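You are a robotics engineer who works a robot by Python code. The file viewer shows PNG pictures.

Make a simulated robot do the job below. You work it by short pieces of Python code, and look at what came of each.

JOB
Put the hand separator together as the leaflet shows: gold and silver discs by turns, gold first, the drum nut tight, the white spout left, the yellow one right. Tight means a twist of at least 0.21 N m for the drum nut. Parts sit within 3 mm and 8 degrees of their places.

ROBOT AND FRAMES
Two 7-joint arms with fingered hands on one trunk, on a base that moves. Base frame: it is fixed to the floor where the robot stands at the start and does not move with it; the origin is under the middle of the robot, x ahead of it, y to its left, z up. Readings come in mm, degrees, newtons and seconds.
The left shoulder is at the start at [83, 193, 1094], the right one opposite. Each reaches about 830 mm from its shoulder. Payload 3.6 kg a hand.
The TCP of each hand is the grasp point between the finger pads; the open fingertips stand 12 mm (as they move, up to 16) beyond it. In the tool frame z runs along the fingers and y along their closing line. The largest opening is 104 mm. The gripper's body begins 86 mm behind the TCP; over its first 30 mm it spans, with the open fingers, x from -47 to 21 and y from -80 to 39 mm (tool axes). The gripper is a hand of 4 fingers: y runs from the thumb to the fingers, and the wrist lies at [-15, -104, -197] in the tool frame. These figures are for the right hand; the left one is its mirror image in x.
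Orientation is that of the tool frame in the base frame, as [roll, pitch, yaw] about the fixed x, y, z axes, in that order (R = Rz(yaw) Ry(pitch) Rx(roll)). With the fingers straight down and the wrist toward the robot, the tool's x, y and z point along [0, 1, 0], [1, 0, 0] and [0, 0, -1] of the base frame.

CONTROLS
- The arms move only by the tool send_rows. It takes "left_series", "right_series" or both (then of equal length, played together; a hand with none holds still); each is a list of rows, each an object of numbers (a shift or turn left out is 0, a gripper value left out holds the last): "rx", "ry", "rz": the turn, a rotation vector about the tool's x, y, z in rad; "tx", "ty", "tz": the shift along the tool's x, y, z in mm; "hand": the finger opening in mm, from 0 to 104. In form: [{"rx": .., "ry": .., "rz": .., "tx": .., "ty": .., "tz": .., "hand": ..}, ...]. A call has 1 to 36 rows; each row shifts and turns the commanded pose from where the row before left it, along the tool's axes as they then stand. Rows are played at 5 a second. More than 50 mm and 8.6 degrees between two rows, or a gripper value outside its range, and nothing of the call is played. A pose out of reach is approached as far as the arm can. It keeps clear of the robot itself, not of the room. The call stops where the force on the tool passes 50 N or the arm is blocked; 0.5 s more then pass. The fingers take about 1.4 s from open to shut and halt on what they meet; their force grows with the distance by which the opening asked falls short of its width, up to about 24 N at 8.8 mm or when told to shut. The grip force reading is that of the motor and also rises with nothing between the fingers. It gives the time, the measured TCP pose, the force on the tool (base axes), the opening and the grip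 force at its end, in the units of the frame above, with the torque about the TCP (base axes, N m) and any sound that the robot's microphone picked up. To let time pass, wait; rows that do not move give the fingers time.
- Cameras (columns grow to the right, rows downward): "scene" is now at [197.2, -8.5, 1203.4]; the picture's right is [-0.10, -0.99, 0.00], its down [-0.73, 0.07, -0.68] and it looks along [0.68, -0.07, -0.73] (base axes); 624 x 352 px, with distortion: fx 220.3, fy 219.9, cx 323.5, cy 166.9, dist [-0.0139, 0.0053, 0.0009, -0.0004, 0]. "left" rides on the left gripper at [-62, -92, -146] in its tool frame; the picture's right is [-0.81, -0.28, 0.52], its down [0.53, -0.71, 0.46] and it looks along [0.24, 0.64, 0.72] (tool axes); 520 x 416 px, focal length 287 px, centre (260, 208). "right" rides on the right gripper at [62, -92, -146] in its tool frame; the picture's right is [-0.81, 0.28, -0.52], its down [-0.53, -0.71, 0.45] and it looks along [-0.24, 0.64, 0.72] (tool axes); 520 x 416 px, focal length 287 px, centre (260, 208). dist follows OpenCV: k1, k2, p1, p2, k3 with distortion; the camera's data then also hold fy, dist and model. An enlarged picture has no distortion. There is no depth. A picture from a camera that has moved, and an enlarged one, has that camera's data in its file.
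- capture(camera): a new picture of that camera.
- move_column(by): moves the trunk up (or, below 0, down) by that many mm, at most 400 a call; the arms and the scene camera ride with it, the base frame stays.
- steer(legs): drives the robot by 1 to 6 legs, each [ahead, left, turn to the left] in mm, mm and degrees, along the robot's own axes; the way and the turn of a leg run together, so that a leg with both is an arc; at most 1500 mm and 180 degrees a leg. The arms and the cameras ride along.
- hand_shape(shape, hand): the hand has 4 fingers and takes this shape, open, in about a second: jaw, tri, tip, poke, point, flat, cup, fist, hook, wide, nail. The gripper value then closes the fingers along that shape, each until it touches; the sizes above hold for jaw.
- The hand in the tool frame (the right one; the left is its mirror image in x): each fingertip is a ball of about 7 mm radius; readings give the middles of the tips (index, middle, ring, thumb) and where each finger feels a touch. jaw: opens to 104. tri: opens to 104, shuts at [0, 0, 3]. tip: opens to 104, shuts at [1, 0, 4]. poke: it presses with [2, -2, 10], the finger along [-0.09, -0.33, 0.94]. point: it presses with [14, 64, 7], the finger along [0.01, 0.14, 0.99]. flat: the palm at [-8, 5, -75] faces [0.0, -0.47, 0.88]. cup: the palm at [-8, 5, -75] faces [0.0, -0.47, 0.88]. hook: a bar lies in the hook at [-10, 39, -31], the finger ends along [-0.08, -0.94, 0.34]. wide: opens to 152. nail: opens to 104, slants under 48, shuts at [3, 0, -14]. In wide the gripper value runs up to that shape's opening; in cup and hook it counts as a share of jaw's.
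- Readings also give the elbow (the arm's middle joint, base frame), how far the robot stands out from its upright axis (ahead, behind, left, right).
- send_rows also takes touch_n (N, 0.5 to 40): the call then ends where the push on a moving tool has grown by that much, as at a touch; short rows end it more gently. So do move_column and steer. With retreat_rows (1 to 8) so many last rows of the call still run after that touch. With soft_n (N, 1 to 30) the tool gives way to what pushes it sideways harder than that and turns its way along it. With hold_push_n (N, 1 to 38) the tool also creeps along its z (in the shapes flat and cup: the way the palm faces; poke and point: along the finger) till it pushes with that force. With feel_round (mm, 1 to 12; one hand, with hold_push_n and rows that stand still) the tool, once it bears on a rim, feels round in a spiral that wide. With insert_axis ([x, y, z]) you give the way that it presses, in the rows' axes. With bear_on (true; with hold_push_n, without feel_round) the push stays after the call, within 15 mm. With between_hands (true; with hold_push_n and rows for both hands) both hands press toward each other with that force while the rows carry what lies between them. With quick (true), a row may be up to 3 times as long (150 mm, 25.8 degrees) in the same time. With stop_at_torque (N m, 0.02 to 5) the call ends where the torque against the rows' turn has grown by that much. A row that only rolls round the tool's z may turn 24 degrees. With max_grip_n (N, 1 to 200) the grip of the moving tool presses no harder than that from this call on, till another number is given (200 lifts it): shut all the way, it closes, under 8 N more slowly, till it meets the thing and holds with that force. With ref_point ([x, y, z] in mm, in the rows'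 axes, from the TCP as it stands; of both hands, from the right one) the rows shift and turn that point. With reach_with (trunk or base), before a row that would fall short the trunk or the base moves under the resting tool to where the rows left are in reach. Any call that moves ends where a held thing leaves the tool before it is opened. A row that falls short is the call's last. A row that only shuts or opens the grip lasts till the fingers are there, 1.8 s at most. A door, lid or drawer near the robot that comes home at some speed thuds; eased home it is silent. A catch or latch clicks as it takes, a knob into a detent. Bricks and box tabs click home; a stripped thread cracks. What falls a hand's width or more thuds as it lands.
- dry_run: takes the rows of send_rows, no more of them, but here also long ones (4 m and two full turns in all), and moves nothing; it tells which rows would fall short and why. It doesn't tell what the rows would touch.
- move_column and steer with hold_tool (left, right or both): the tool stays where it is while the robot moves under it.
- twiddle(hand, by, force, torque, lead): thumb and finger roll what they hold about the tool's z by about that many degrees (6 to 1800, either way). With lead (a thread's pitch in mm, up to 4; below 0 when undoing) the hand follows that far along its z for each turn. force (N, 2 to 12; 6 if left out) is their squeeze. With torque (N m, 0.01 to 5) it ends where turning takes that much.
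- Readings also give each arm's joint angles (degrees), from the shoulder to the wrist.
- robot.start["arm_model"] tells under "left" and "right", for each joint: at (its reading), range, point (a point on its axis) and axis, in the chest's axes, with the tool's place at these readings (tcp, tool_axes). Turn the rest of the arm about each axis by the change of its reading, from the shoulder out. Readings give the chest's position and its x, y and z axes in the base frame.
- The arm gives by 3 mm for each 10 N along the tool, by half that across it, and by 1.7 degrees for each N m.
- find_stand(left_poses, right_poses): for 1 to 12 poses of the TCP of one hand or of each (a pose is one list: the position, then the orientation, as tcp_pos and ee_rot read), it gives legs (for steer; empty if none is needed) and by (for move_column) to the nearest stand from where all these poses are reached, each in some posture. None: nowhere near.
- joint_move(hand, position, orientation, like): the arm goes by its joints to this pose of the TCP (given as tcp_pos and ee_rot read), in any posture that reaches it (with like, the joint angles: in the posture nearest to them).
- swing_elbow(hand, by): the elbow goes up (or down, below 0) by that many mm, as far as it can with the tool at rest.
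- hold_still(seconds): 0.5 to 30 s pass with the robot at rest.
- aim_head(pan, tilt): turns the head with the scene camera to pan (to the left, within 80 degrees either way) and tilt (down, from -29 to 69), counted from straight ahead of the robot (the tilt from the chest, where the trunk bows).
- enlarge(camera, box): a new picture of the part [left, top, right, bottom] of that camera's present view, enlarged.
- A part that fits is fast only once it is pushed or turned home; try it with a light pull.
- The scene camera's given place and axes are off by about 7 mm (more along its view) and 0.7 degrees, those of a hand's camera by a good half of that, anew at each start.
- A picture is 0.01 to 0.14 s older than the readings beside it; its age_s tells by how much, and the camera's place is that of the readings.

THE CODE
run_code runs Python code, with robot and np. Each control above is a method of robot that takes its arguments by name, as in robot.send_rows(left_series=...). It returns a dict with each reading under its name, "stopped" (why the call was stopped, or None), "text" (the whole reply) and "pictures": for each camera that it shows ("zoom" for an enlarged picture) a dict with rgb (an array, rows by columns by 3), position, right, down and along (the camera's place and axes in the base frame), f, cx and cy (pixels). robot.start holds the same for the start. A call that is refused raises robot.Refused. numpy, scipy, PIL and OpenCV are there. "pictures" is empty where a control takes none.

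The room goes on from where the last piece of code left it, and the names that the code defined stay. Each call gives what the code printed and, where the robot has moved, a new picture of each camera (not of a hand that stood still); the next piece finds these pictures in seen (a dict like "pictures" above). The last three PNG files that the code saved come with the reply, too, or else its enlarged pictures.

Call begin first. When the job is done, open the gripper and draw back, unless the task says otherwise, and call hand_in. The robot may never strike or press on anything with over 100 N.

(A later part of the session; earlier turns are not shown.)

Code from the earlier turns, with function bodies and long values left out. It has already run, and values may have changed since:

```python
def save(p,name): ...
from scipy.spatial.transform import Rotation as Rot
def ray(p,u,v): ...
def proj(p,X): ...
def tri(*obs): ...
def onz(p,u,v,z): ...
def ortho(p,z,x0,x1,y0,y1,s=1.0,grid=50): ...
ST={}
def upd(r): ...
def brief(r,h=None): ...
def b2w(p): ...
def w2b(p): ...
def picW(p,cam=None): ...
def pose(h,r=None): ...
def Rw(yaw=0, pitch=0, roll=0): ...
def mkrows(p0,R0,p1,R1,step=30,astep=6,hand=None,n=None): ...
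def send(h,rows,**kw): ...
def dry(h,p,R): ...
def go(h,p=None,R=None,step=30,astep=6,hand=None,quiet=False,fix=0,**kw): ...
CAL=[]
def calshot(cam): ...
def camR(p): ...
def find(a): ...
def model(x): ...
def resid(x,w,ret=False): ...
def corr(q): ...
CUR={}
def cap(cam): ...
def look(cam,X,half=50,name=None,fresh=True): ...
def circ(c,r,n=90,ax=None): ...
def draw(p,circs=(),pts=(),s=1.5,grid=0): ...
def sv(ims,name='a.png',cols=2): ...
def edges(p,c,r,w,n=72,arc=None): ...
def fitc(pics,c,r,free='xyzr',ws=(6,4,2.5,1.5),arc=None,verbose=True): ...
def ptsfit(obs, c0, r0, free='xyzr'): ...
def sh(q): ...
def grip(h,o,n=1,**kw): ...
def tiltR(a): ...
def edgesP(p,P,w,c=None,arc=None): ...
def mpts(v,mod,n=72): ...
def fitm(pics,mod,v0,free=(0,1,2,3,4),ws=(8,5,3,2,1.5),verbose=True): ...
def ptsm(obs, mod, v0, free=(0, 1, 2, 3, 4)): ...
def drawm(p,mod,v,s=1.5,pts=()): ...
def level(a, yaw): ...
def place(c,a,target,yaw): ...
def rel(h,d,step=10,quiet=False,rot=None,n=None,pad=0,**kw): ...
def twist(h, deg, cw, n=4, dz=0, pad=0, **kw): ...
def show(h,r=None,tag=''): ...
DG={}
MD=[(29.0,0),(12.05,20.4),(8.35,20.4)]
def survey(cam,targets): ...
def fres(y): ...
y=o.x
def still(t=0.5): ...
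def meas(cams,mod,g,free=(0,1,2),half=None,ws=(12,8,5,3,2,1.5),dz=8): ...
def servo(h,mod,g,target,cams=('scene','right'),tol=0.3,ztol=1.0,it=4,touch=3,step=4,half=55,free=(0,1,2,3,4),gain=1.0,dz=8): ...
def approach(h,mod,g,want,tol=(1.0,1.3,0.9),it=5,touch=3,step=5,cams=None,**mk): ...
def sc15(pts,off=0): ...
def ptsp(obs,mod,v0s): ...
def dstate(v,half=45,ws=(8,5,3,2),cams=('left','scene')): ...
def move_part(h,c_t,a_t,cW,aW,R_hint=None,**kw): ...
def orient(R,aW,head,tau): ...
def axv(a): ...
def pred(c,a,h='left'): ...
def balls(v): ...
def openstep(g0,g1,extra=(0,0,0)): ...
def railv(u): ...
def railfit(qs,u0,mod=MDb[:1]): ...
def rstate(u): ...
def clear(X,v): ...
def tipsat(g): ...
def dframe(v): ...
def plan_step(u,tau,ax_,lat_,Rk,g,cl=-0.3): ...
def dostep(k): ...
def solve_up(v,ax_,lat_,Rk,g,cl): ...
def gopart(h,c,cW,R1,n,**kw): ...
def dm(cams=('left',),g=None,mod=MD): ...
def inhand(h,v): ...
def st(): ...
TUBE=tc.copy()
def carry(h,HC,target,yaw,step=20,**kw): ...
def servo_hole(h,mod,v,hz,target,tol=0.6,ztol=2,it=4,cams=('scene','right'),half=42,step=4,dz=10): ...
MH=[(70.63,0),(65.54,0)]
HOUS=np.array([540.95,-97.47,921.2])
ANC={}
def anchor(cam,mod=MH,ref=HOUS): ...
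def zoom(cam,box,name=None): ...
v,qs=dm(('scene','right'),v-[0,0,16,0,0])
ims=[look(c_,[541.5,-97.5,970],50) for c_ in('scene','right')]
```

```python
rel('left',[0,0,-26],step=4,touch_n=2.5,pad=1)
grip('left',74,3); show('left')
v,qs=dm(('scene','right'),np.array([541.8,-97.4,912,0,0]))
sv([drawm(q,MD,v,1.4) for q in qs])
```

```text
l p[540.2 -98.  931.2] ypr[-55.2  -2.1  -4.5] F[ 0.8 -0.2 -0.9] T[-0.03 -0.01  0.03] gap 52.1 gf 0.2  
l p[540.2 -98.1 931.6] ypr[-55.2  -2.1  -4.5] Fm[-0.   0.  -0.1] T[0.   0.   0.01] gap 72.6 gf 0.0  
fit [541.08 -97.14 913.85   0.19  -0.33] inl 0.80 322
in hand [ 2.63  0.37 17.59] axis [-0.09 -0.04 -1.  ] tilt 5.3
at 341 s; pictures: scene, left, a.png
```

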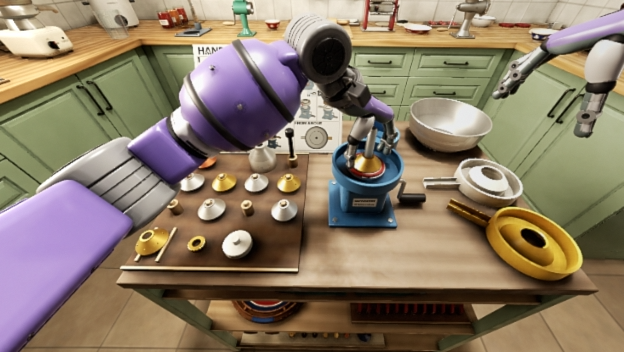

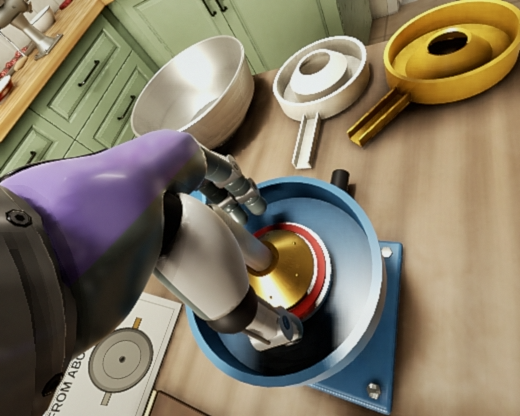

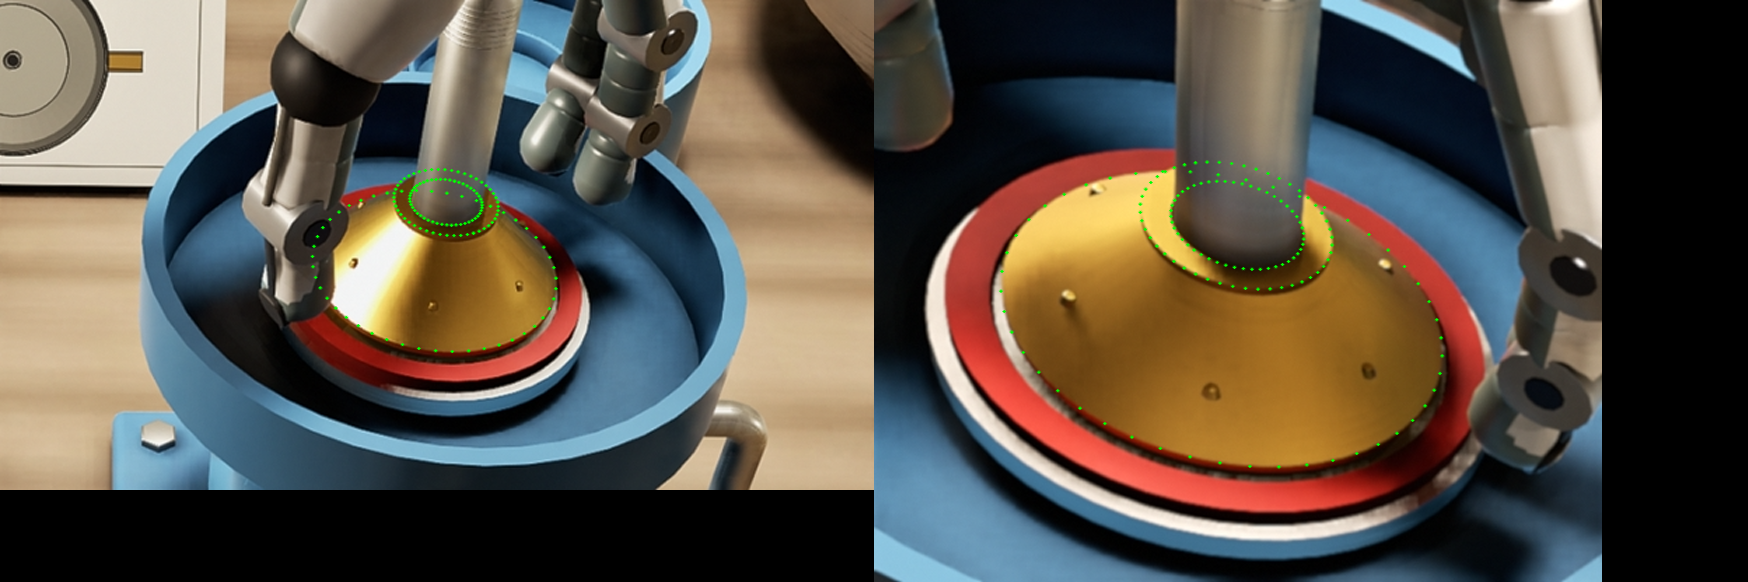

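```python
STACK=[913.85]
def leave():
    p,R=pose('left'); go('left',[p[0],p[1],1020],R,step=14,touch_n=6,quiet=True)
def scoop(g,yaw,mod=MD,op=70,close=52,via=None):
    R=Rw(yaw,0.7)
    if via is not None: go('left',via,R,step=35,hand=op,quiet=True)
    go('left',[g[0],g[1],max(pose('left')[0][2]-60,940)],R,step=35,hand=op,quiet=True)
    go('left',[g[0],g[1],845],R,step=25,quiet=True); still()
    v,qs=approach('left',mod,g,[0.0,1.0,1.5],tol=(0.8,1.0,1.5),it=4)
    r=rel('left',[0,0,-6],step=0.8,touch_n=1.5,pad=2,quiet=True)
    for i in range(5):
        still(); v,qs=meas(['left'],mod,v); p,Rr=pose('left'); c=Rr.T@(v[:3]-p); print('  low',c)
        e=c-[0,1.0,-1.0]
        if abs(e[0])<0.75 and abs(e[1])<0.9 and c[2]<0.2: break
        if c[2]<0.2: e[2]=0
        rel('left',Rr@e*0.65,step=0.6,quiet=True,touch_n=2.5)
    else:
        print('NOT CENTRED'); return None,None,qs
    grip('left',close+5,3,max_grip_n=1.5); grip('left',close,5); st()
    v,qs=dm(('left',),v,mod)
    rel('left',[0,0,4],step=1,pad=4,quiet=True); v,qs=dm(('left',),v+[0,0,3,0,0],mod)
    rel('left',[0,0,8],step=2,pad=3,quiet=True); st(); v,qs=dm(('left',),v+[0,0,8,0,0],mod)
    p,Rr=pose('left'); HC=(Rr.T@(v[:3]-p),Rr.T@tiltR(v[3:5])[:,2])
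    return HC,v,qs
leave()
HC,v,qs=scoop(DG[0,1],-45,via=[520,100,1020])
sv([drawm(qs[0],MD,v),draw(look('scene',v[:3],45))])
```

```text
fit [510.44 241.28 801.37   0.     0.  ] inl 0.87 209
  in hand [-1.26 -0.78 44.32]
fit [510.25 240.81 800.33   0.     0.  ] inl 0.92 144
  in hand [-0.86  1.24  2.78]
fit [511.   240.35 802.93   0.     0.  ] inl 0.92 131
  in hand [-0.72  1.81 -0.72]
fit [510.29 240.87 801.42   0.     0.  ] inl 0.91 136
  in hand [0.21 0.36 2.38]
l p[509.1 240.6 799.2] ypr[-44.9   0.5  -0.1] F[-0.5  0.3  0.3] T[-0.03 -0.02  0.02] gap 68.8 gf 0.2 -x-- {'stopped': 'stopped in row 8 (left hand): the force on the tool changed by as much as was asked; the commanded pose now li'}
fit [510.76 240.47 801.95   0.     0.  ] inl 0.92 123
  low [ 0.93  1.45 -2.74]
fit [510.52 240.18 801.94   0.     0.  ] inl 0.94 131
  low [-0.81  2.09 -2.23]
fit [511.22 241.77 801.79   0.     0.  ] inl 0.91 122
  low [ 2.44 -1.45 -1.3 ]
fit [511.01 241.58 801.37   0.     0.  ] inl 0.94 129
  low [-0.02 -0.64 -2.08]
fit [510.38 240.83 801.37   0.     0.  ] inl 0.92 137
  low [-2.19 -0.27 -1.36]
NOT CENTRED
Traceback (most recent call last):
  File "code75", line 28, in <module>
    sv([drawm(qs[0],MD,v),draw(look('scene',v[:3],45))])
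        ~~~~~^^^^^^^^^^^^
  File "code23", line 42, in drawm
    for P in mpts(np.array(list(v)+[0]*(5-len(v)),float),mod,48):
                           ~~~~^^^
TypeError: 'NoneType' object is not iterable
at 363 s; pictures: scene, left, 911_zoom.png, 915_zoom.png, 919_zoom.png
```

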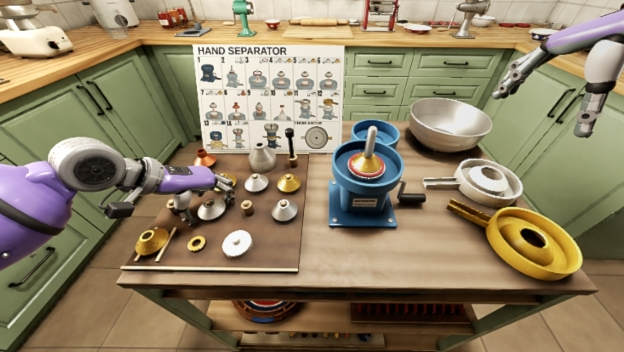

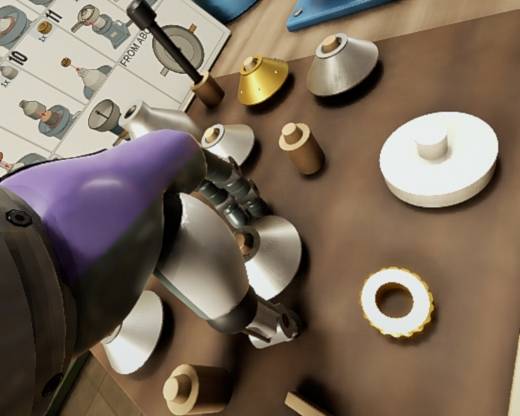

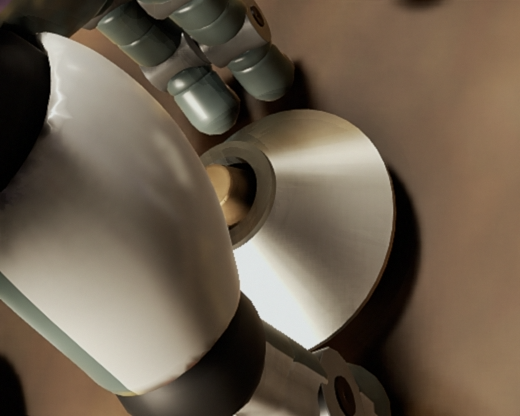

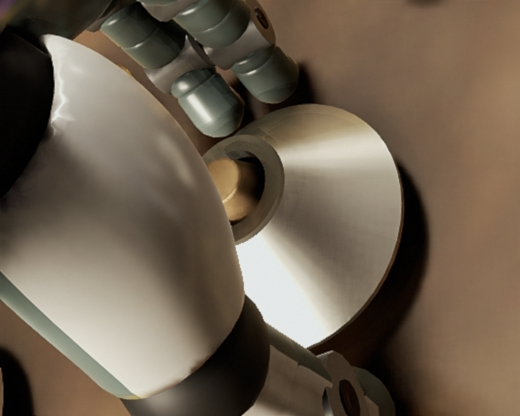

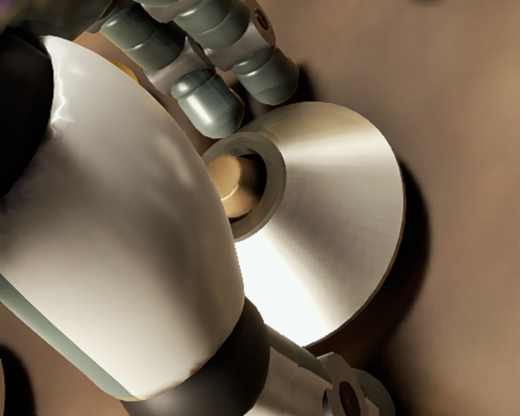

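```python
TC={}
for h in('left','right'):
    ts=[];rs=[]
    for c_ in CAL:
        if c_['cam']==h:
            p,R=c_['pose']; q=c_['full']; ts.append(R.T@(q['position']-p)); rs.append(R.T@camR(q))
    print(h,np.mean(ts,0),np.std(ts,0),np.degrees(Rot.from_matrix([Rot.from_matrix(rs).mean().as_matrix().T@r_ for r_ in rs]).as_rotvec()).std(0))
    t=np.mean(ts,0); Rm=Rot.from_matrix(rs).mean().as_matrix()
    if h=='left': t=t+Rm@y[27:30]; Rm=Rm@Rot.from_rotvec(np.radians(y[30:33])).as_matrix()
    TC[h]=(t,Rm)
def ih(h,q,v):
    t,Rm=TC[h]; Rc=camR(q); c=t+Rm@(Rc.T@(v[:3]-q['position'])); a=Rm@(Rc.T@tiltR(v[3:5])[:,2]); return c,a
for k in range(3):
    v,qs=meas(['left'],MD,DG[0,1]); print(ih('left',qs[0],v)[0],inhand('left',v)[0]); still()
```

```text
left [ -62.99  -95.56 -150.49] [0.64 0.83 0.4 ] [0.09 0.1  0.08]
right [  59.81  -90.32 -142.98] [0.99 0.69 0.52] [0.06 0.09 0.09]
fit [509.62 240.58 802.1    0.     0.  ] inl 0.94 127
in hand [ 0.26  2.35 -2.09] axis [-0.    0.01 -1.  ] tilt 0.4
[ 0.35  1.51 -2.32] [ 0.26  2.35 -2.09]
fit [509.69 240.56 802.13   0.     0.  ] inl 0.94 130
in hand [ 0.34  2.49 -2.11] axis [-0.    0.01 -1.  ] tilt 0.4
[ 0.42  1.57 -2.36] [ 0.34  2.49 -2.11]
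fit [509.7  240.55 802.06   0.     0.  ] inl 0.94 127
in hand [ 0.29  2.42 -2.04] axis [-0.    0.01 -1.  ] tilt 0.4
[ 0.42  1.59 -2.29] [ 0.29  2.42 -2.04]
at 365 s; pictures: scene, 923_zoom.png, 926_zoom.png, 929_zoom.png
```

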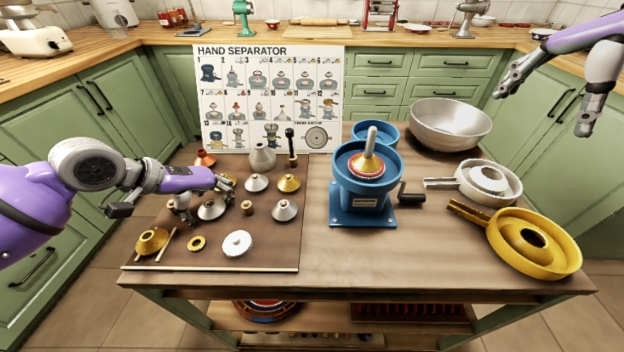

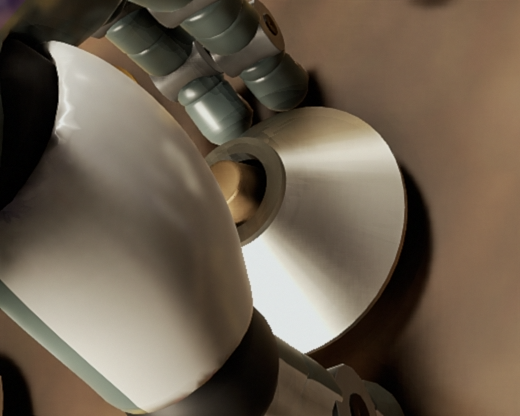

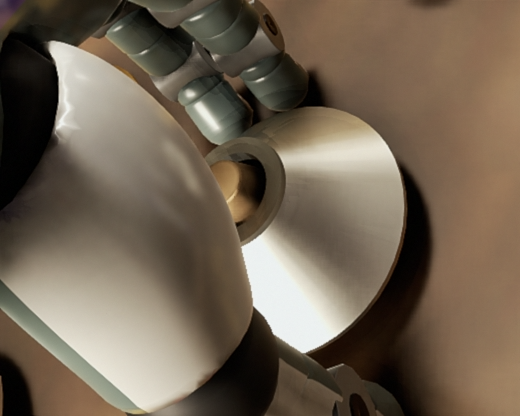

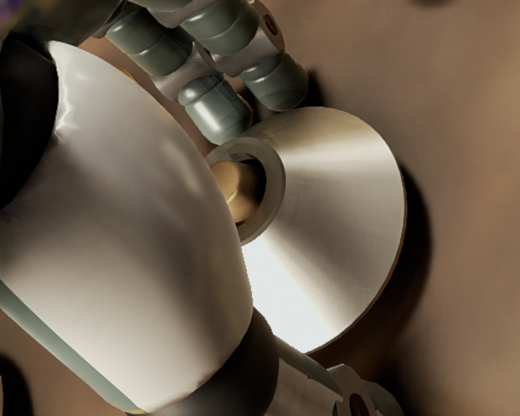

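```python
def approach(h,mod,g,want,tol=(1.0,1.3,0.9),it=5,touch=3,step=5,**mk):
    for i in range(it+1):
        v,qs=meas([h],mod,g,**mk); p,R=pose(h); c=ih(h,qs[0],v)[0]; print('  in hand',c)
        e=c-np.array(want); d=R@e
        if (np.abs(e)<np.array(tol)).all() or i==it or fitm.q<0.5: break
        r=rel(h,d*(1 if np.linalg.norm(d)>5 else 0.75),step=step,pad=3,touch_n=touch,quiet=True); g=v[:3]
        if r['stopped']: break
    return v,qs
def dm(cams=('left',),g=None,mod=MD,half=45):
    g=pred(*HC) if g is None else g
    qs=[look(c_,g[:3]+[0,0,8],half) for c_ in cams]
    v=fitm(qs,mod,g,free=(0,1,2),ws=(14,9,5),verbose=False); v=fitm(qs,mod,v,ws=(6,4,3,2))
    if cams[0]=='left':
        c,a=ih('left',qs[0],v); print('   held',c,a.round(3)); dm.hc=(c,a)
    return v,qs
def scoop_close(v,mod=MD,close=52):
    grip('left',close+5,3,max_grip_n=1.5); grip('left',close,5); st()
    v,qs=dm(('left',),v,mod)
    rel('left',[0,0,4],step=1,pad=4,quiet=True); v,qs=dm(('left',),v+[0,0,3,0,0],mod)
    if dm.hc[0][2]>0 or abs(dm.hc[1][2])<0.975: print('BAD HOLD'); return None,v,qs
    rel('left',[0,0,8],step=2,pad=3,quiet=True); st(); v,qs=dm(('left',),v+[0,0,8,0,0],mod)
    if dm.hc[0][2]>0 or abs(dm.hc[1][2])<0.975: print('BAD HOLD'); return None,v,qs
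    return dm.hc,v,qs
def scoop(g,yaw,mod=MD,op=70,close=52,via=None):
    R=Rw(yaw,0.7)
    if via is not None: go('left',via,R,step=35,hand=op,quiet=True)
    go('left',[g[0],g[1],max(pose('left')[0][2]-60,940)],R,step=35,hand=op,quiet=True)
    go('left',[g[0],g[1],845],R,step=25,quiet=True); still()
    v,qs=approach('left',mod,g,[0.0,1.0,0.8],tol=(0.8,1.0,1.5),it=4)
    for i in range(8):
        p,Rr=pose('left'); c=ih('left',qs[0],v)[0]; e=c-[0,1.0,-1.6]
        if abs(e[0])<0.7 and abs(e[1])<0.9 and c[2]<-0.7: break
        if c[2]<-0.7: e[2]=0
        rel('left',Rr@e*0.7,step=0.6,quiet=True,touch_n=2,pad=3)
        v,qs=meas(['left'],mod,v); print('  low',ih('left',qs[0],v)[0])
    else:
        print('NOT CENTRED'); return None,v,qs
    return scoop_close(v,mod,close)
HC,v,qs=scoop_close(v)
sv([drawm(qs[0],MD,v),draw(look('scene',v[:3],45))])
```

```text
l p[507.7 242.2 800.2] ypr[-44.9   0.4  -0.1] Fm[-0.4 -0.   0.4] T[0.03 0.02 0.  ] gap 52.1 gf 1.4 x--x 
     [[-9.7, 32.0, 4.4], [9.2, 34.2, 4.1], [24.5, -6.6, -57.8], [0.6, -34.2, 3.1]] [[-7.3, 26.8, 0.0], None, None, [-1.3, -32.7, 4.9]]
fit [508.63 243.37 805.26   0.97   0.75] inl 0.71 112
   held [ 1.65 -1.   -5.3 ] [-0.01  0.03 -1.  ]
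fit [508.48 244.1  811.56   1.44   3.07] inl 0.68 114
   held [ 1.09 -2.62 -7.03] [ 0.02  0.06 -1.  ]
l p[508.7 241.8 809.9] ypr[-44.9   0.4  -0.1] Fm[ 0.1 -0.  -0.1] T[-0.01  0.01 -0.01] gap 51.8 gf 0.2 x--x 
     [[-9.7, 32.0, 4.4], [9.2, 34.2, 4.1], [25.1, -7.0, -56.6], [0.6, -34.2, 3.1]] [[-7.2, 27.0, 0.2], None, None, [0.5, -29.1, -2.7]]
fit [498.69 248.39 830.99   4.62   2.62] inl 0.51 78
   held [ -1.76 -11.23 -21.67] [-0.03  0.1  -0.99]
at 370 s; pictures: scene, left, a.png
```

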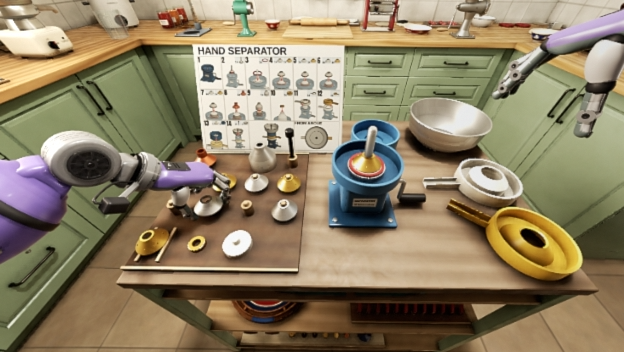

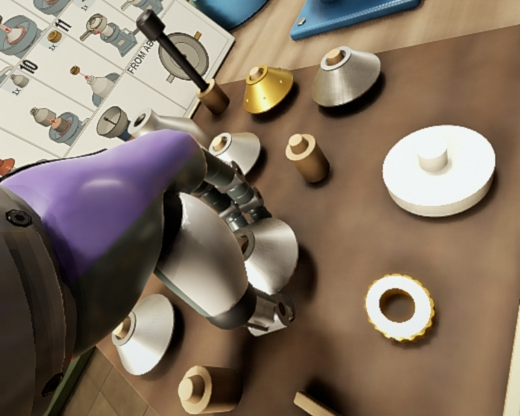

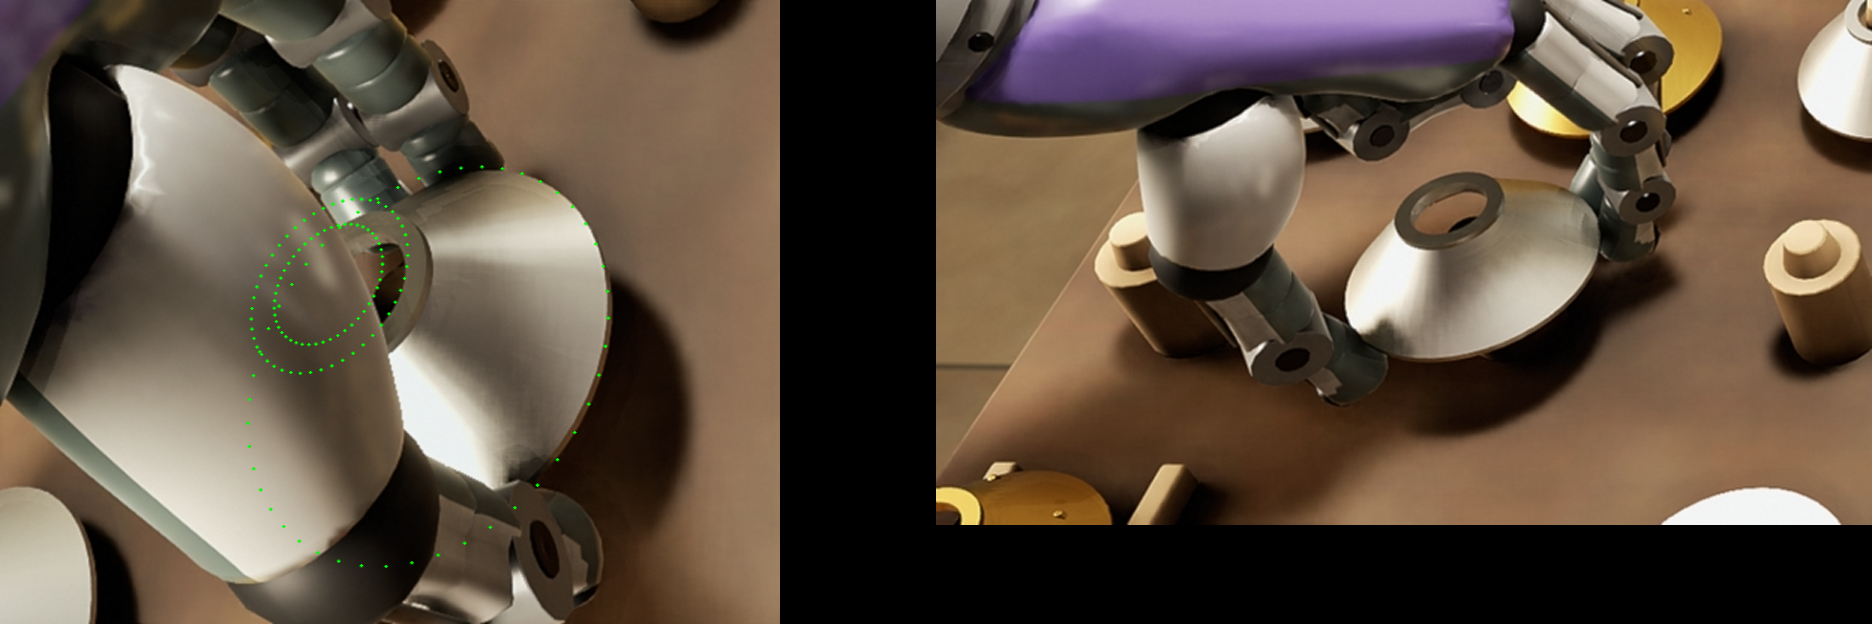

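```python
def campose(h,q):
    t,Rm=TC[h]; R=camR(q)@Rm.T; return q['position']-R@t,R
def held(mod=MD,cams=('left','scene'),c0=(0,0.5,-3.5),half=45,a0=(0,0,-1.)):
    p,R=campose('left',cap('left')); g=np.r_[p+R@np.array(c0,float),axv(R@np.array(a0))]
    qs=[look(c_,g[:3]+[0,0,8],half) for c_ in cams]
    best=None
    for d in([0,0,0,0,0],[0,0,0,5,0],[0,0,0,-5,0],[0,0,0,0,5],[0,0,0,0,-5]):
        v=fitm(qs,mod,g+d,ws=(10,6,4,2.5,1.5),verbose=False)
        sc_=fitm.q-0.02*max(0,np.linalg.norm(v[:3]-g[:3])-3)
        if best is None or sc_>best[0]: best=(sc_,v)
    v=best[1]; c=R.T@(v[:3]-p); a=R.T@tiltR(v[3:5])[:,2]
    print('   held',c,a.round(3),'W',v,'q %.2f'%best[0]); return (c,a),v,qs
HC,v,qs=held()
def jog():
    rows=[dict(tx=6.0),dict(tx=-12.0),dict(tx=6.0),dict(tx=0.0),dict(ty=6.0),dict(ty=-12.0),dict(ty=6.0)]
    send('left',rows+[dict(tx=0.0)]*3)
jog(); st(); HC,v,qs=held()
sv([drawm(q,MD,v) for q in qs])
```

```text
held [ 3.08  0.92 -2.56] [-0.09  0.05 -0.99] W [510.76 243.14 811.93   5.05  -1.77] q 0.65
l p[508.3 242.8 812. ] ypr[-44.9   0.4  -0.1] Fm[ 0.4 -0.3  0.2] T[-0.01  0.01 -0.01] gap 51.8 gf 0.6 x--x 
     [[-9.7, 32.0, 4.4], [9.2, 34.2, 4.1], [25.1, -7.0, -56.6], [0.6, -34.2, 3.1]] [[-7.4, 26.9, 0.6], None, None, [1.5, -28.0, -3.3]]
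   held [ 1.79 -1.16 -5.54] [ 0.03  0.06 -1.  ] W [509.4  242.78 815.82   0.98   3.44] q 0.82
at 372 s; pictures: scene, a.png
```

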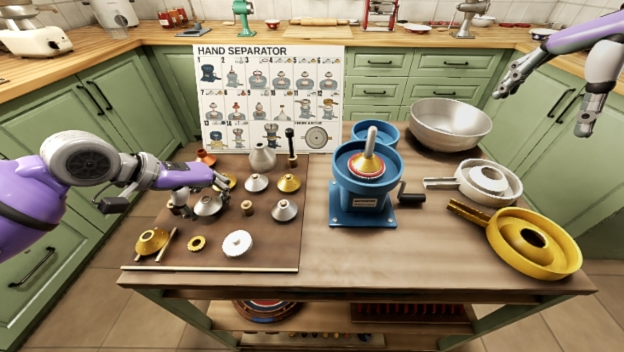

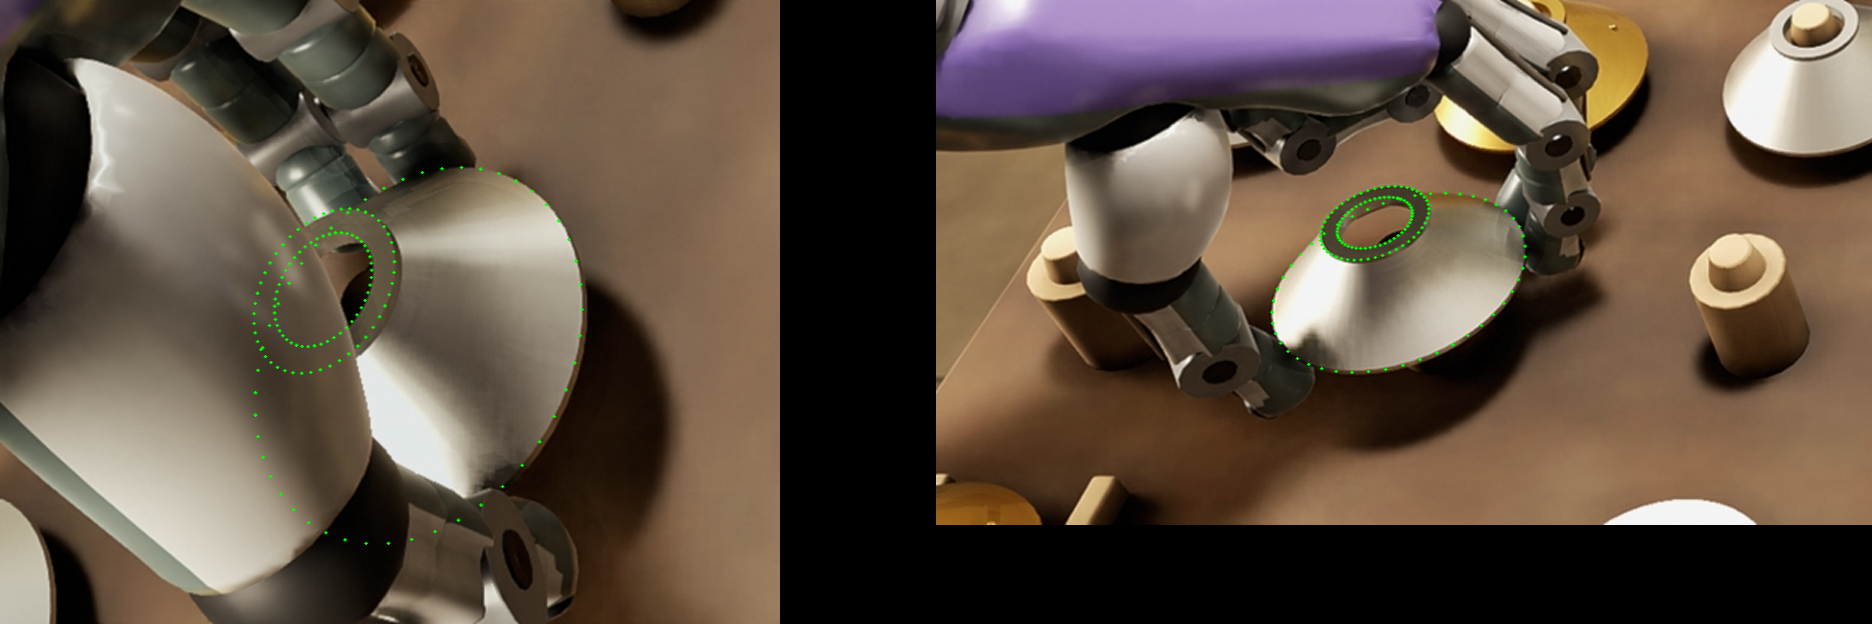

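```python
def deliver(HC,v,mod=MD,hz=19,yaw0=-45,relz=None,op=74,top=None):
    carry('left',HC,[v[0],v[1],860],yaw0,step=8,quiet=True)
    carry('left',HC,[min(v[0],540),max(v[1]-80,60),1018],max(yaw0,-70),step=18,quiet=True)
    carry('left',HC,[TUBE[0],TUBE[1],1016],-55,step=18,quiet=True); still()
    p,R=campose('left',cap('left')); g=np.r_[p+R@HC[0],axv(R@HC[1])]
    if ST.get('left_touch') is None: print('no touch reported')
    anchor('scene'); anchor('right')
    v,qs=servo_hole('left',mod,g,hz,TUBE+[0,0,5],it=4,tol=0.6)
    c=v[:3]+tiltR(v[3:5])[:,2]*hz
    if np.hypot(*(c-TUBE)[:2])>1.3 or fitm.q<0.5: print('NOT ALIGNED'); return False,v,qs
    z0=pose('left')[0][2]
    for k in range(3):
        dz=pose('left')[0][2]-(z0-26)
        if dz<2: break
        r=rel('left',[0,0,-dz],step=1.6,touch_n=2,pad=1,quiet=True)
        if r['stopped'] and 'force' in r['stopped']: print('FORCE'); return False,v,qs
    qs=[look(c_,[541.5,-97.5,975],50) for c_ in('scene','right')]
    return True,v,qs
def drop(mod=MD,op=74,pitch=3.2):
    z=STACK[-1]+18
    for k in range(3):
        dz=pose('left')[0][2]-z
        if dz<2: break
        r=rel('left',[0,0,-dz],step=4,touch_n=2.5,pad=1,quiet=True)
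        if r['stopped'] and 'force' in r['stopped']: break
    grip('left',op,4)
    leave()
    qs=[look(c_,[541.5,-97.5,STACK[-1]+12],45) for c_ in('scene','right')]
    v=fitm(qs,mod[1:],[541.5,-97.4,STACK[-1]+pitch],free=(0,1,2),ws=(5,3,2)); v=fitm(qs,mod,v,ws=(2,1.5))
    print('seat',v,'step',v[2]-STACK[-1]); return v,qs
ok,v,qs=deliver(HC,v); ims=[draw(q,s=1.2) for q in qs]
sv(ims)
```

```text
anchor scene [-0.25 -0.12  0.  ] q 1.00
anchor right [-0.9  -0.83  0.  ] q 0.85
fit [ 541.01  -98.17 1017.9    -0.34    0.41] inl 0.76 371
   off [-0.72 -0.72 36.38]
fit [541.45 -96.07 982.02  -0.19   0.18] inl 0.81 392
   off [-0.36  1.34  0.5 ]
fit [542.51 -97.1  982.07  -0.2    0.11] inl 0.77 394
   off [0.68 0.31 0.55]
fit [541.51 -97.03 981.96  -0.19   0.15] inl 0.78 390
   off [-0.31  0.38  0.44]
at 389 s; pictures: scene, left, a.png
```

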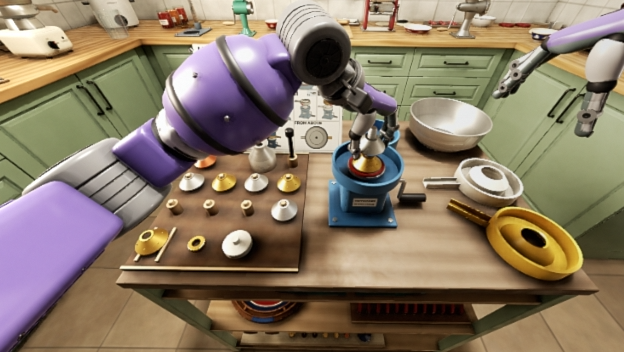

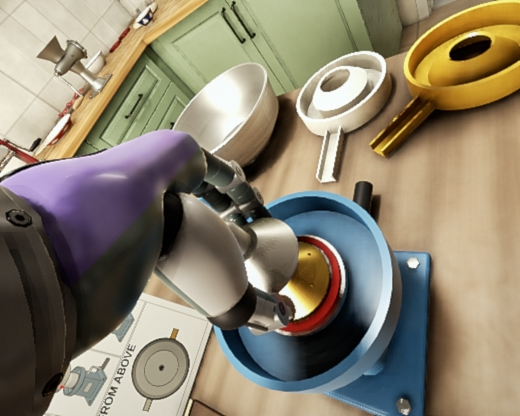

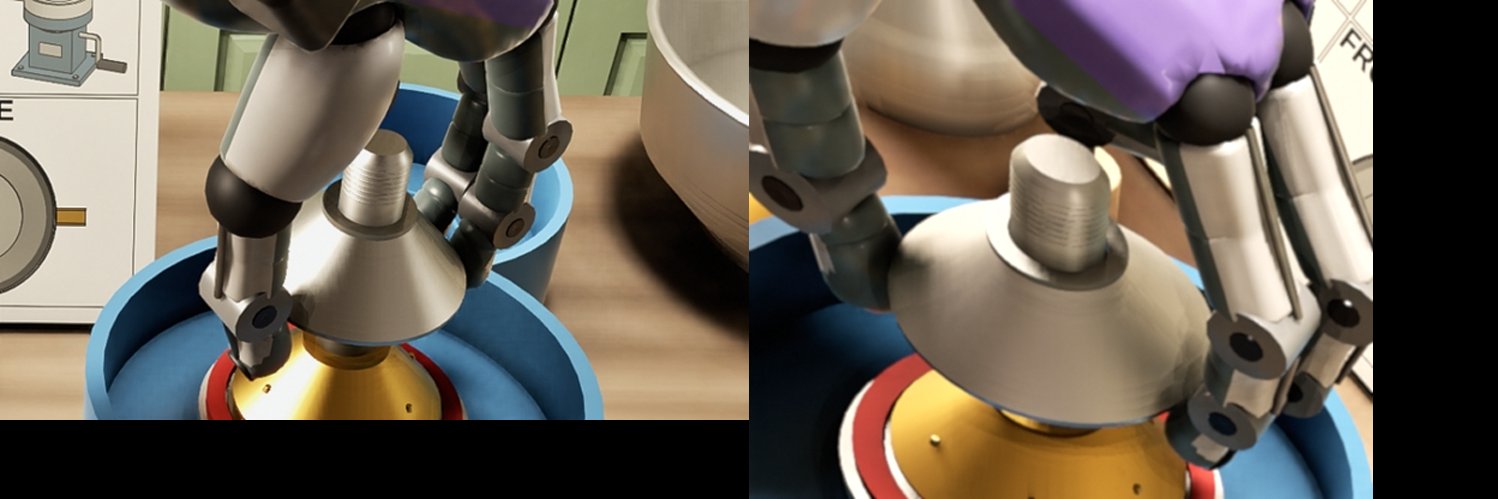

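```python
v,qs=drop(); STACK.append(v[2]); ims=[drawm(q,MD,v,1.2) for q in qs]
def scoop_close(v,mod=MD,close=52):
    grip('left',close+5,3,max_grip_n=1.5); grip('left',close,5); st()
    rel('left',[0,0,4],step=1,pad=4,quiet=True); hc,v,qs=held(mod)
    if hc[0][2]>0 or abs(hc[1][2])<0.975: print('BAD HOLD'); return None,v,qs
    rel('left',[0,0,8],step=2,pad=3,quiet=True); jog(); st(); hc,v,qs=held(mod)
    if hc[0][2]>0 or abs(hc[1][2])<0.975: print('BAD HOLD'); return None,v,qs
    return hc,v,qs
HC,v,qs=scoop(DG[1,1],-45,via=[540,100,1020])
sv(ims+[drawm(q,MD,v,1.2) for q in qs])
```

```text
fit [540.78 -97.7  917.59   0.     0.  ] inl 0.79 211
fit [541.02 -97.68 917.68  -0.09  -0.65] inl 0.90 338
seat [541.02 -97.68 917.68  -0.09  -0.65] step 3.8341086173278427
fit [593.61 240.18 802.49   0.     0.  ] inl 0.88 204
  in hand [ 0.03 -0.14 42.16]
fit [592.02 240.41 800.65   0.     0.  ] inl 0.85 151
  in hand [-1.33  1.72  2.78]
fit [592.67 240.01 802.33   0.     0.  ] inl 0.93 134
  in hand [0.19 0.12 0.52]
fit [592.98 241.13 802.64   0.     0.  ] inl 0.94 132
  low [ 0.07  1.7  -1.45]
l p[591.1 240.1 801.1] ypr[-44.7   0.6   0.1] Fm[0.  0.1 0.2] T[ 0.02 -0.03  0.02] gap 53.3 gf 1.1 xx-x 
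     [[-9.1, 33.7, 4.1], [9.0, 34.7, 4.0], [25.1, -7.7, -58.7], [0.0, -34.0, 2.8]] [[-7.2, 28.2, 1.6], [7.2, 29.0, 1.8], None, [1.2, -28.2, 0.7]]
   held [ 3.48  1.51 -1.39] [ 0.01  0.03 -1.  ] W [593.39 241.01 806.07   0.76   1.06] q 0.73
l p[590.2 242.  812.5] ypr[-44.7   0.6   0.1] Fm[-0.1  0.2 -0.3] T[ 0.01 -0.02  0.03] gap 53.3 gf 1.4 xx-x 
     [[-9.1, 33.7, 4.1], [9.0, 34.7, 4.0], [25.1, -7.7, -58.7], [0.0, -34.0, 2.8]] [[-8.6, 28.4, 1.2], [8.2, 28.4, 1.5], None, [0.8, -28.0, 0.5]]
   held [ 0.58  1.12 -2.03] [-0.01  0.02 -1.  ] W [591.56 240.63 814.38   0.73   0.22] q 0.72
at 414 s; pictures: scene, left, a.png
```

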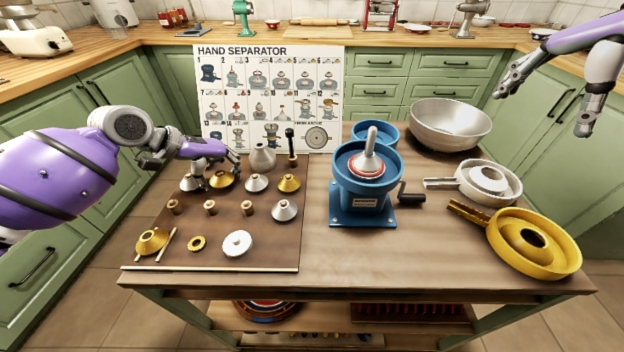

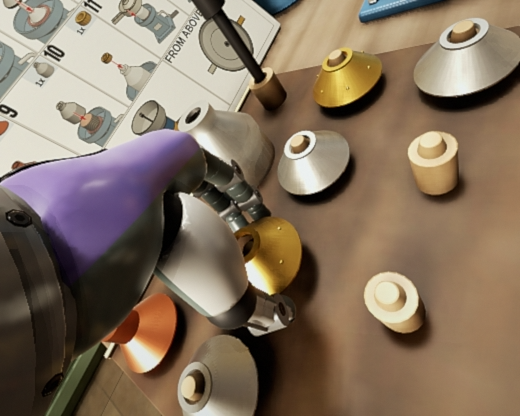

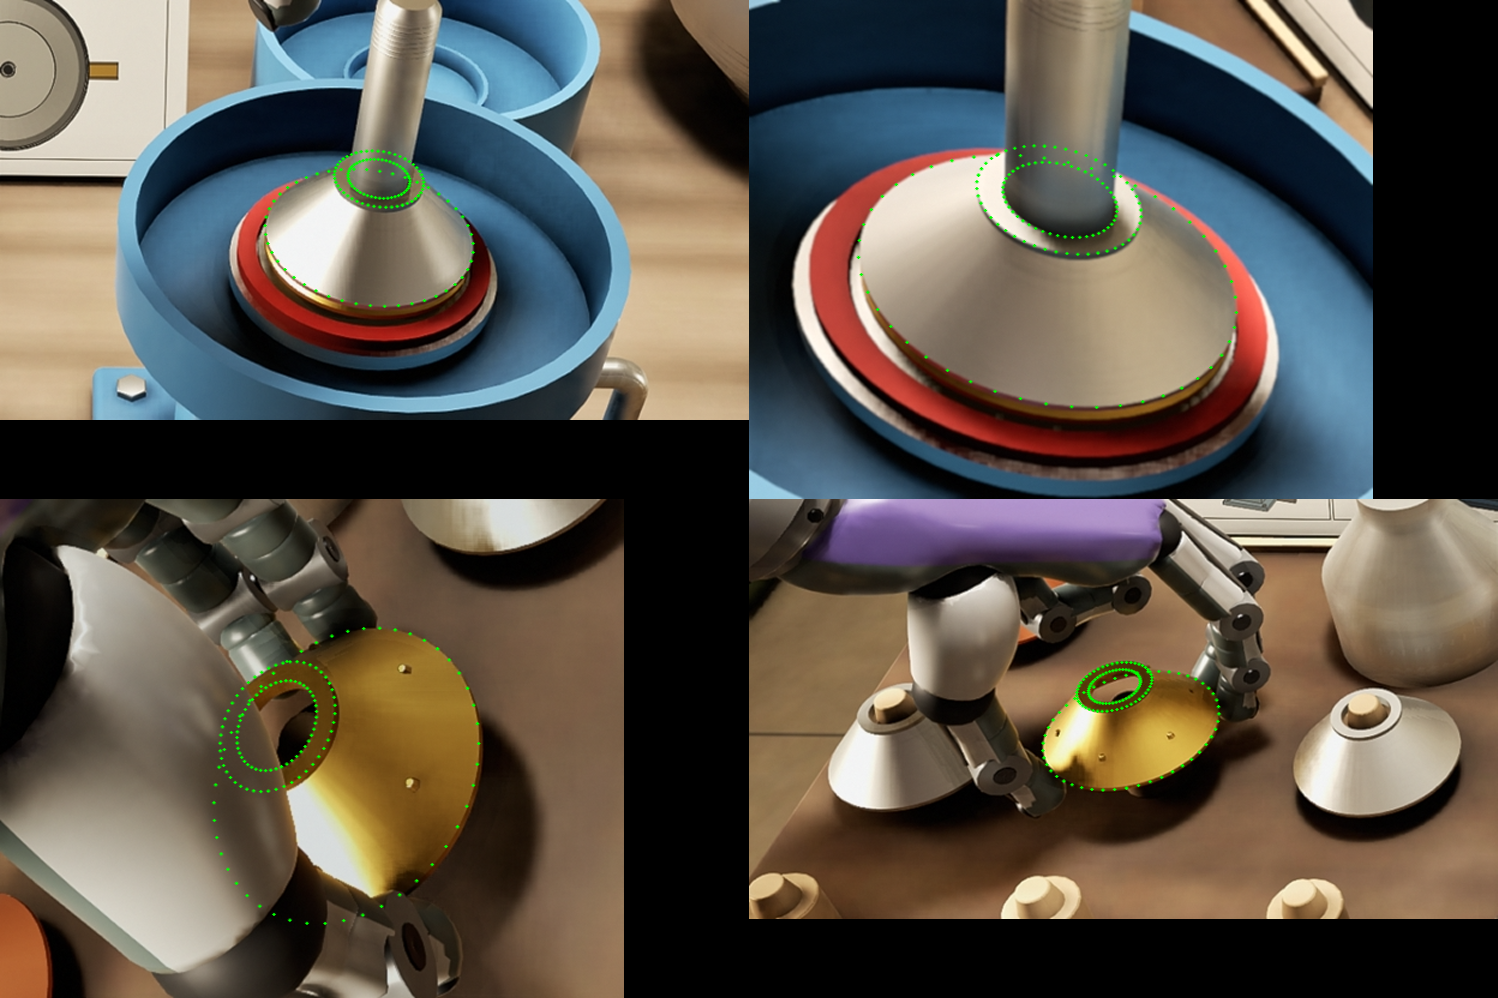

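```python
ok,v,qs=deliver(HC,v); show('left'); sv([draw(q,s=1.2) for q in qs])
```

```text
anchor scene [-0.21 -0.07  0.  ] q 0.99
anchor right [-0.89 -0.89  0.  ] q 0.85
fit [ 542.71 -102.6  1014.51   -0.17    0.22] inl 0.43 297
   off [ 0.92 -5.21 32.99]
NOT ALIGNED
l p[ 540.7 -100.1 1012.5] ypr[-55.3   1.   -0.7] F[ 0.5  0.2 -0.6] T[-0.03 -0.   -0.02] gap 51.7 gf 0.3 x--x
at 422 s; pictures: scene, left, a.png
```

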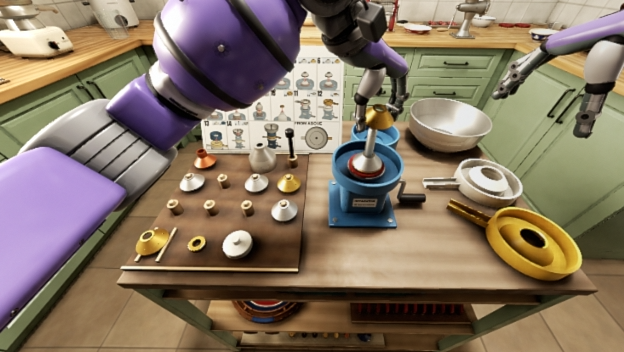

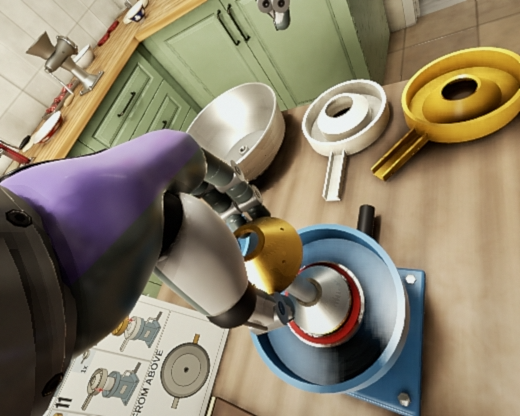

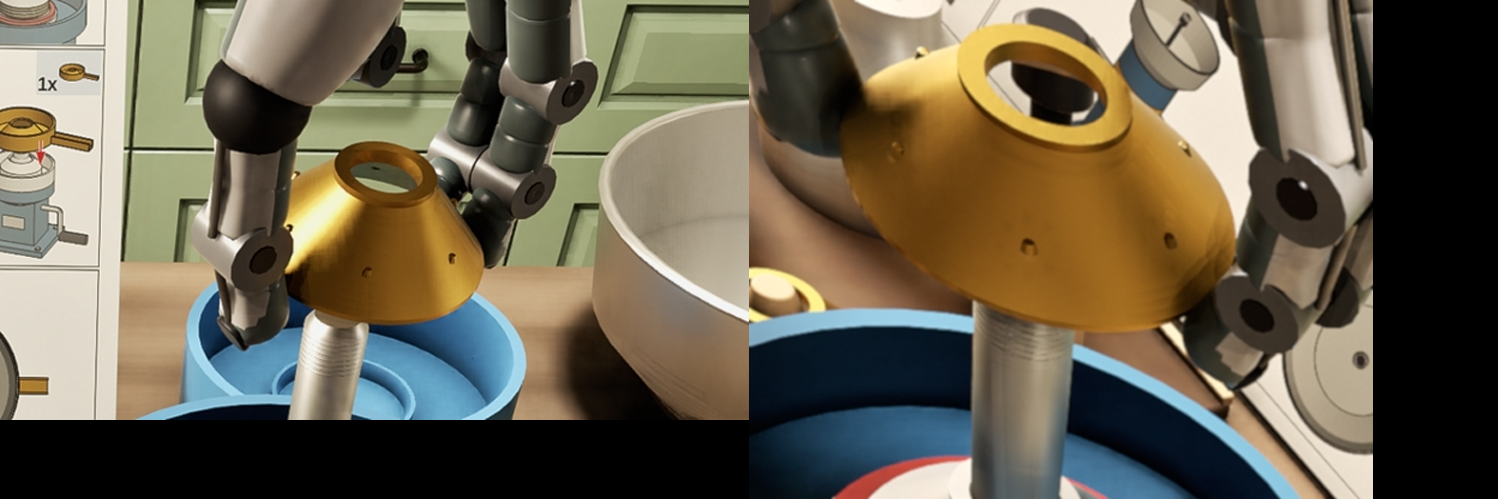

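```python
def multi(qs,mod,g,dt=9):
    best=None
    for d in[(0,0),(dt,0),(-dt,0),(0,dt),(0,-dt),(dt,dt),(dt,-dt),(-dt,dt),(-dt,-dt)]:
        v=fitm(qs,mod,g+[0,0,0,d[0],d[1]],free=(0,1,2),ws=(14,9),verbose=False); v=fitm(qs,mod,v,ws=(9,6,4,2.5,1.5),verbose=False)
        if best is None or fitm.q>best[0]: best=(fitm.q,v)
        if best[0]>0.72: break
    fitm.q=best[0]; print('multi',best[1],'q %.2f'%best[0]); return best[1]
def thread(g,mod=MD,hz=19,yaw=-55,depth=26):
    qs=[look(c_,g[:3]+[0,0,10],42) for c_ in('scene','right')]
    v=multi(qs,mod,g)
    if fitm.q<0.55: print('LOST'); return False,v,qs
    if np.hypot(v[3],v[4])>3:
        p,R=pose('left'); c=R.T@(v[:3]-p); a=R.T@tiltR(v[3:5])[:,2]
        carry('left',(c,a),[TUBE[0],TUBE[1],1008],yaw,step=4,quiet=True); still()
        v=pred(c,a); qs=[look(c_,v[:3]+[0,0,10],42) for c_ in('scene','right')]; v=multi(qs,mod,v)
    v,qs=servo_hole('left',mod,v,hz,TUBE+[0,0,5],it=5,tol=0.6)
    c=v[:3]+tiltR(v[3:5])[:,2]*hz
    if np.hypot(*(c-TUBE)[:2])>1.3 or fitm.q<0.5: print('NOT ALIGNED'); return False,v,qs
    z0=pose('left')[0][2]
    for k in range(3):
        dz=pose('left')[0][2]-(z0-depth)
        if dz<2: break
        r=rel('left',[0,0,-dz],step=1.6,touch_n=2,pad=1,quiet=True)
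        if r['stopped'] and 'force' in r['stopped']: print('FORCE'); return False,v,qs
    qs=[look(c_,[541.5,-97.5,975],50) for c_ in('scene','right')]
    return True,v,qs
def deliver(HC,v,mod=MD,hz=19,yaw0=-45,depth=26):
    carry('left',HC,[v[0],v[1],860],yaw0,step=8,quiet=True)
    carry('left',HC,[min(v[0],540),max(v[1]-80,60),1018],max(yaw0,-70),step=18,quiet=True)
    carry('left',HC,[TUBE[0],TUBE[1],1016],-55,step=18,quiet=True); still()
    p,R=campose('left',cap('left')); g=np.r_[p+R@HC[0],axv(R@HC[1])]
    anchor('scene'); anchor('right')
    return thread(g,mod,hz,depth=depth)
ok,v,qs=thread(v); show('left'); sv([draw(q,s=1.2) for q in qs])
```

```text
multi [ 541.47 -100.32 1016.05    3.43   -7.36] q 0.85
multi [ 541.48  -95.44 1008.93    0.14    0.18] q 0.88
fit [ 541.48  -95.44 1008.93    0.14    0.18] inl 0.81 391
   off [-0.33  1.85 27.41]
fit [542.52 -97.86 980.83   0.17   0.14] inl 0.86 407
   off [ 0.7  -0.58 -0.69]
fit [541.57 -97.84 980.85   0.2    0.07] inl 0.84 406
   off [-0.27 -0.57 -0.67]
fit [541.59 -97.83 981.9    0.09   0.16] inl 0.84 405
   off [-0.23 -0.52  0.38]
l p[541.2 -95.9 953.1] ypr[-55.2  -0.5  -8.5] F[ 0.2 -0.5  0. ] T[0.02 0.02 0.  ] gap 51.1 gf 0.4
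at 432 s; pictures: scene, left, a.png
```

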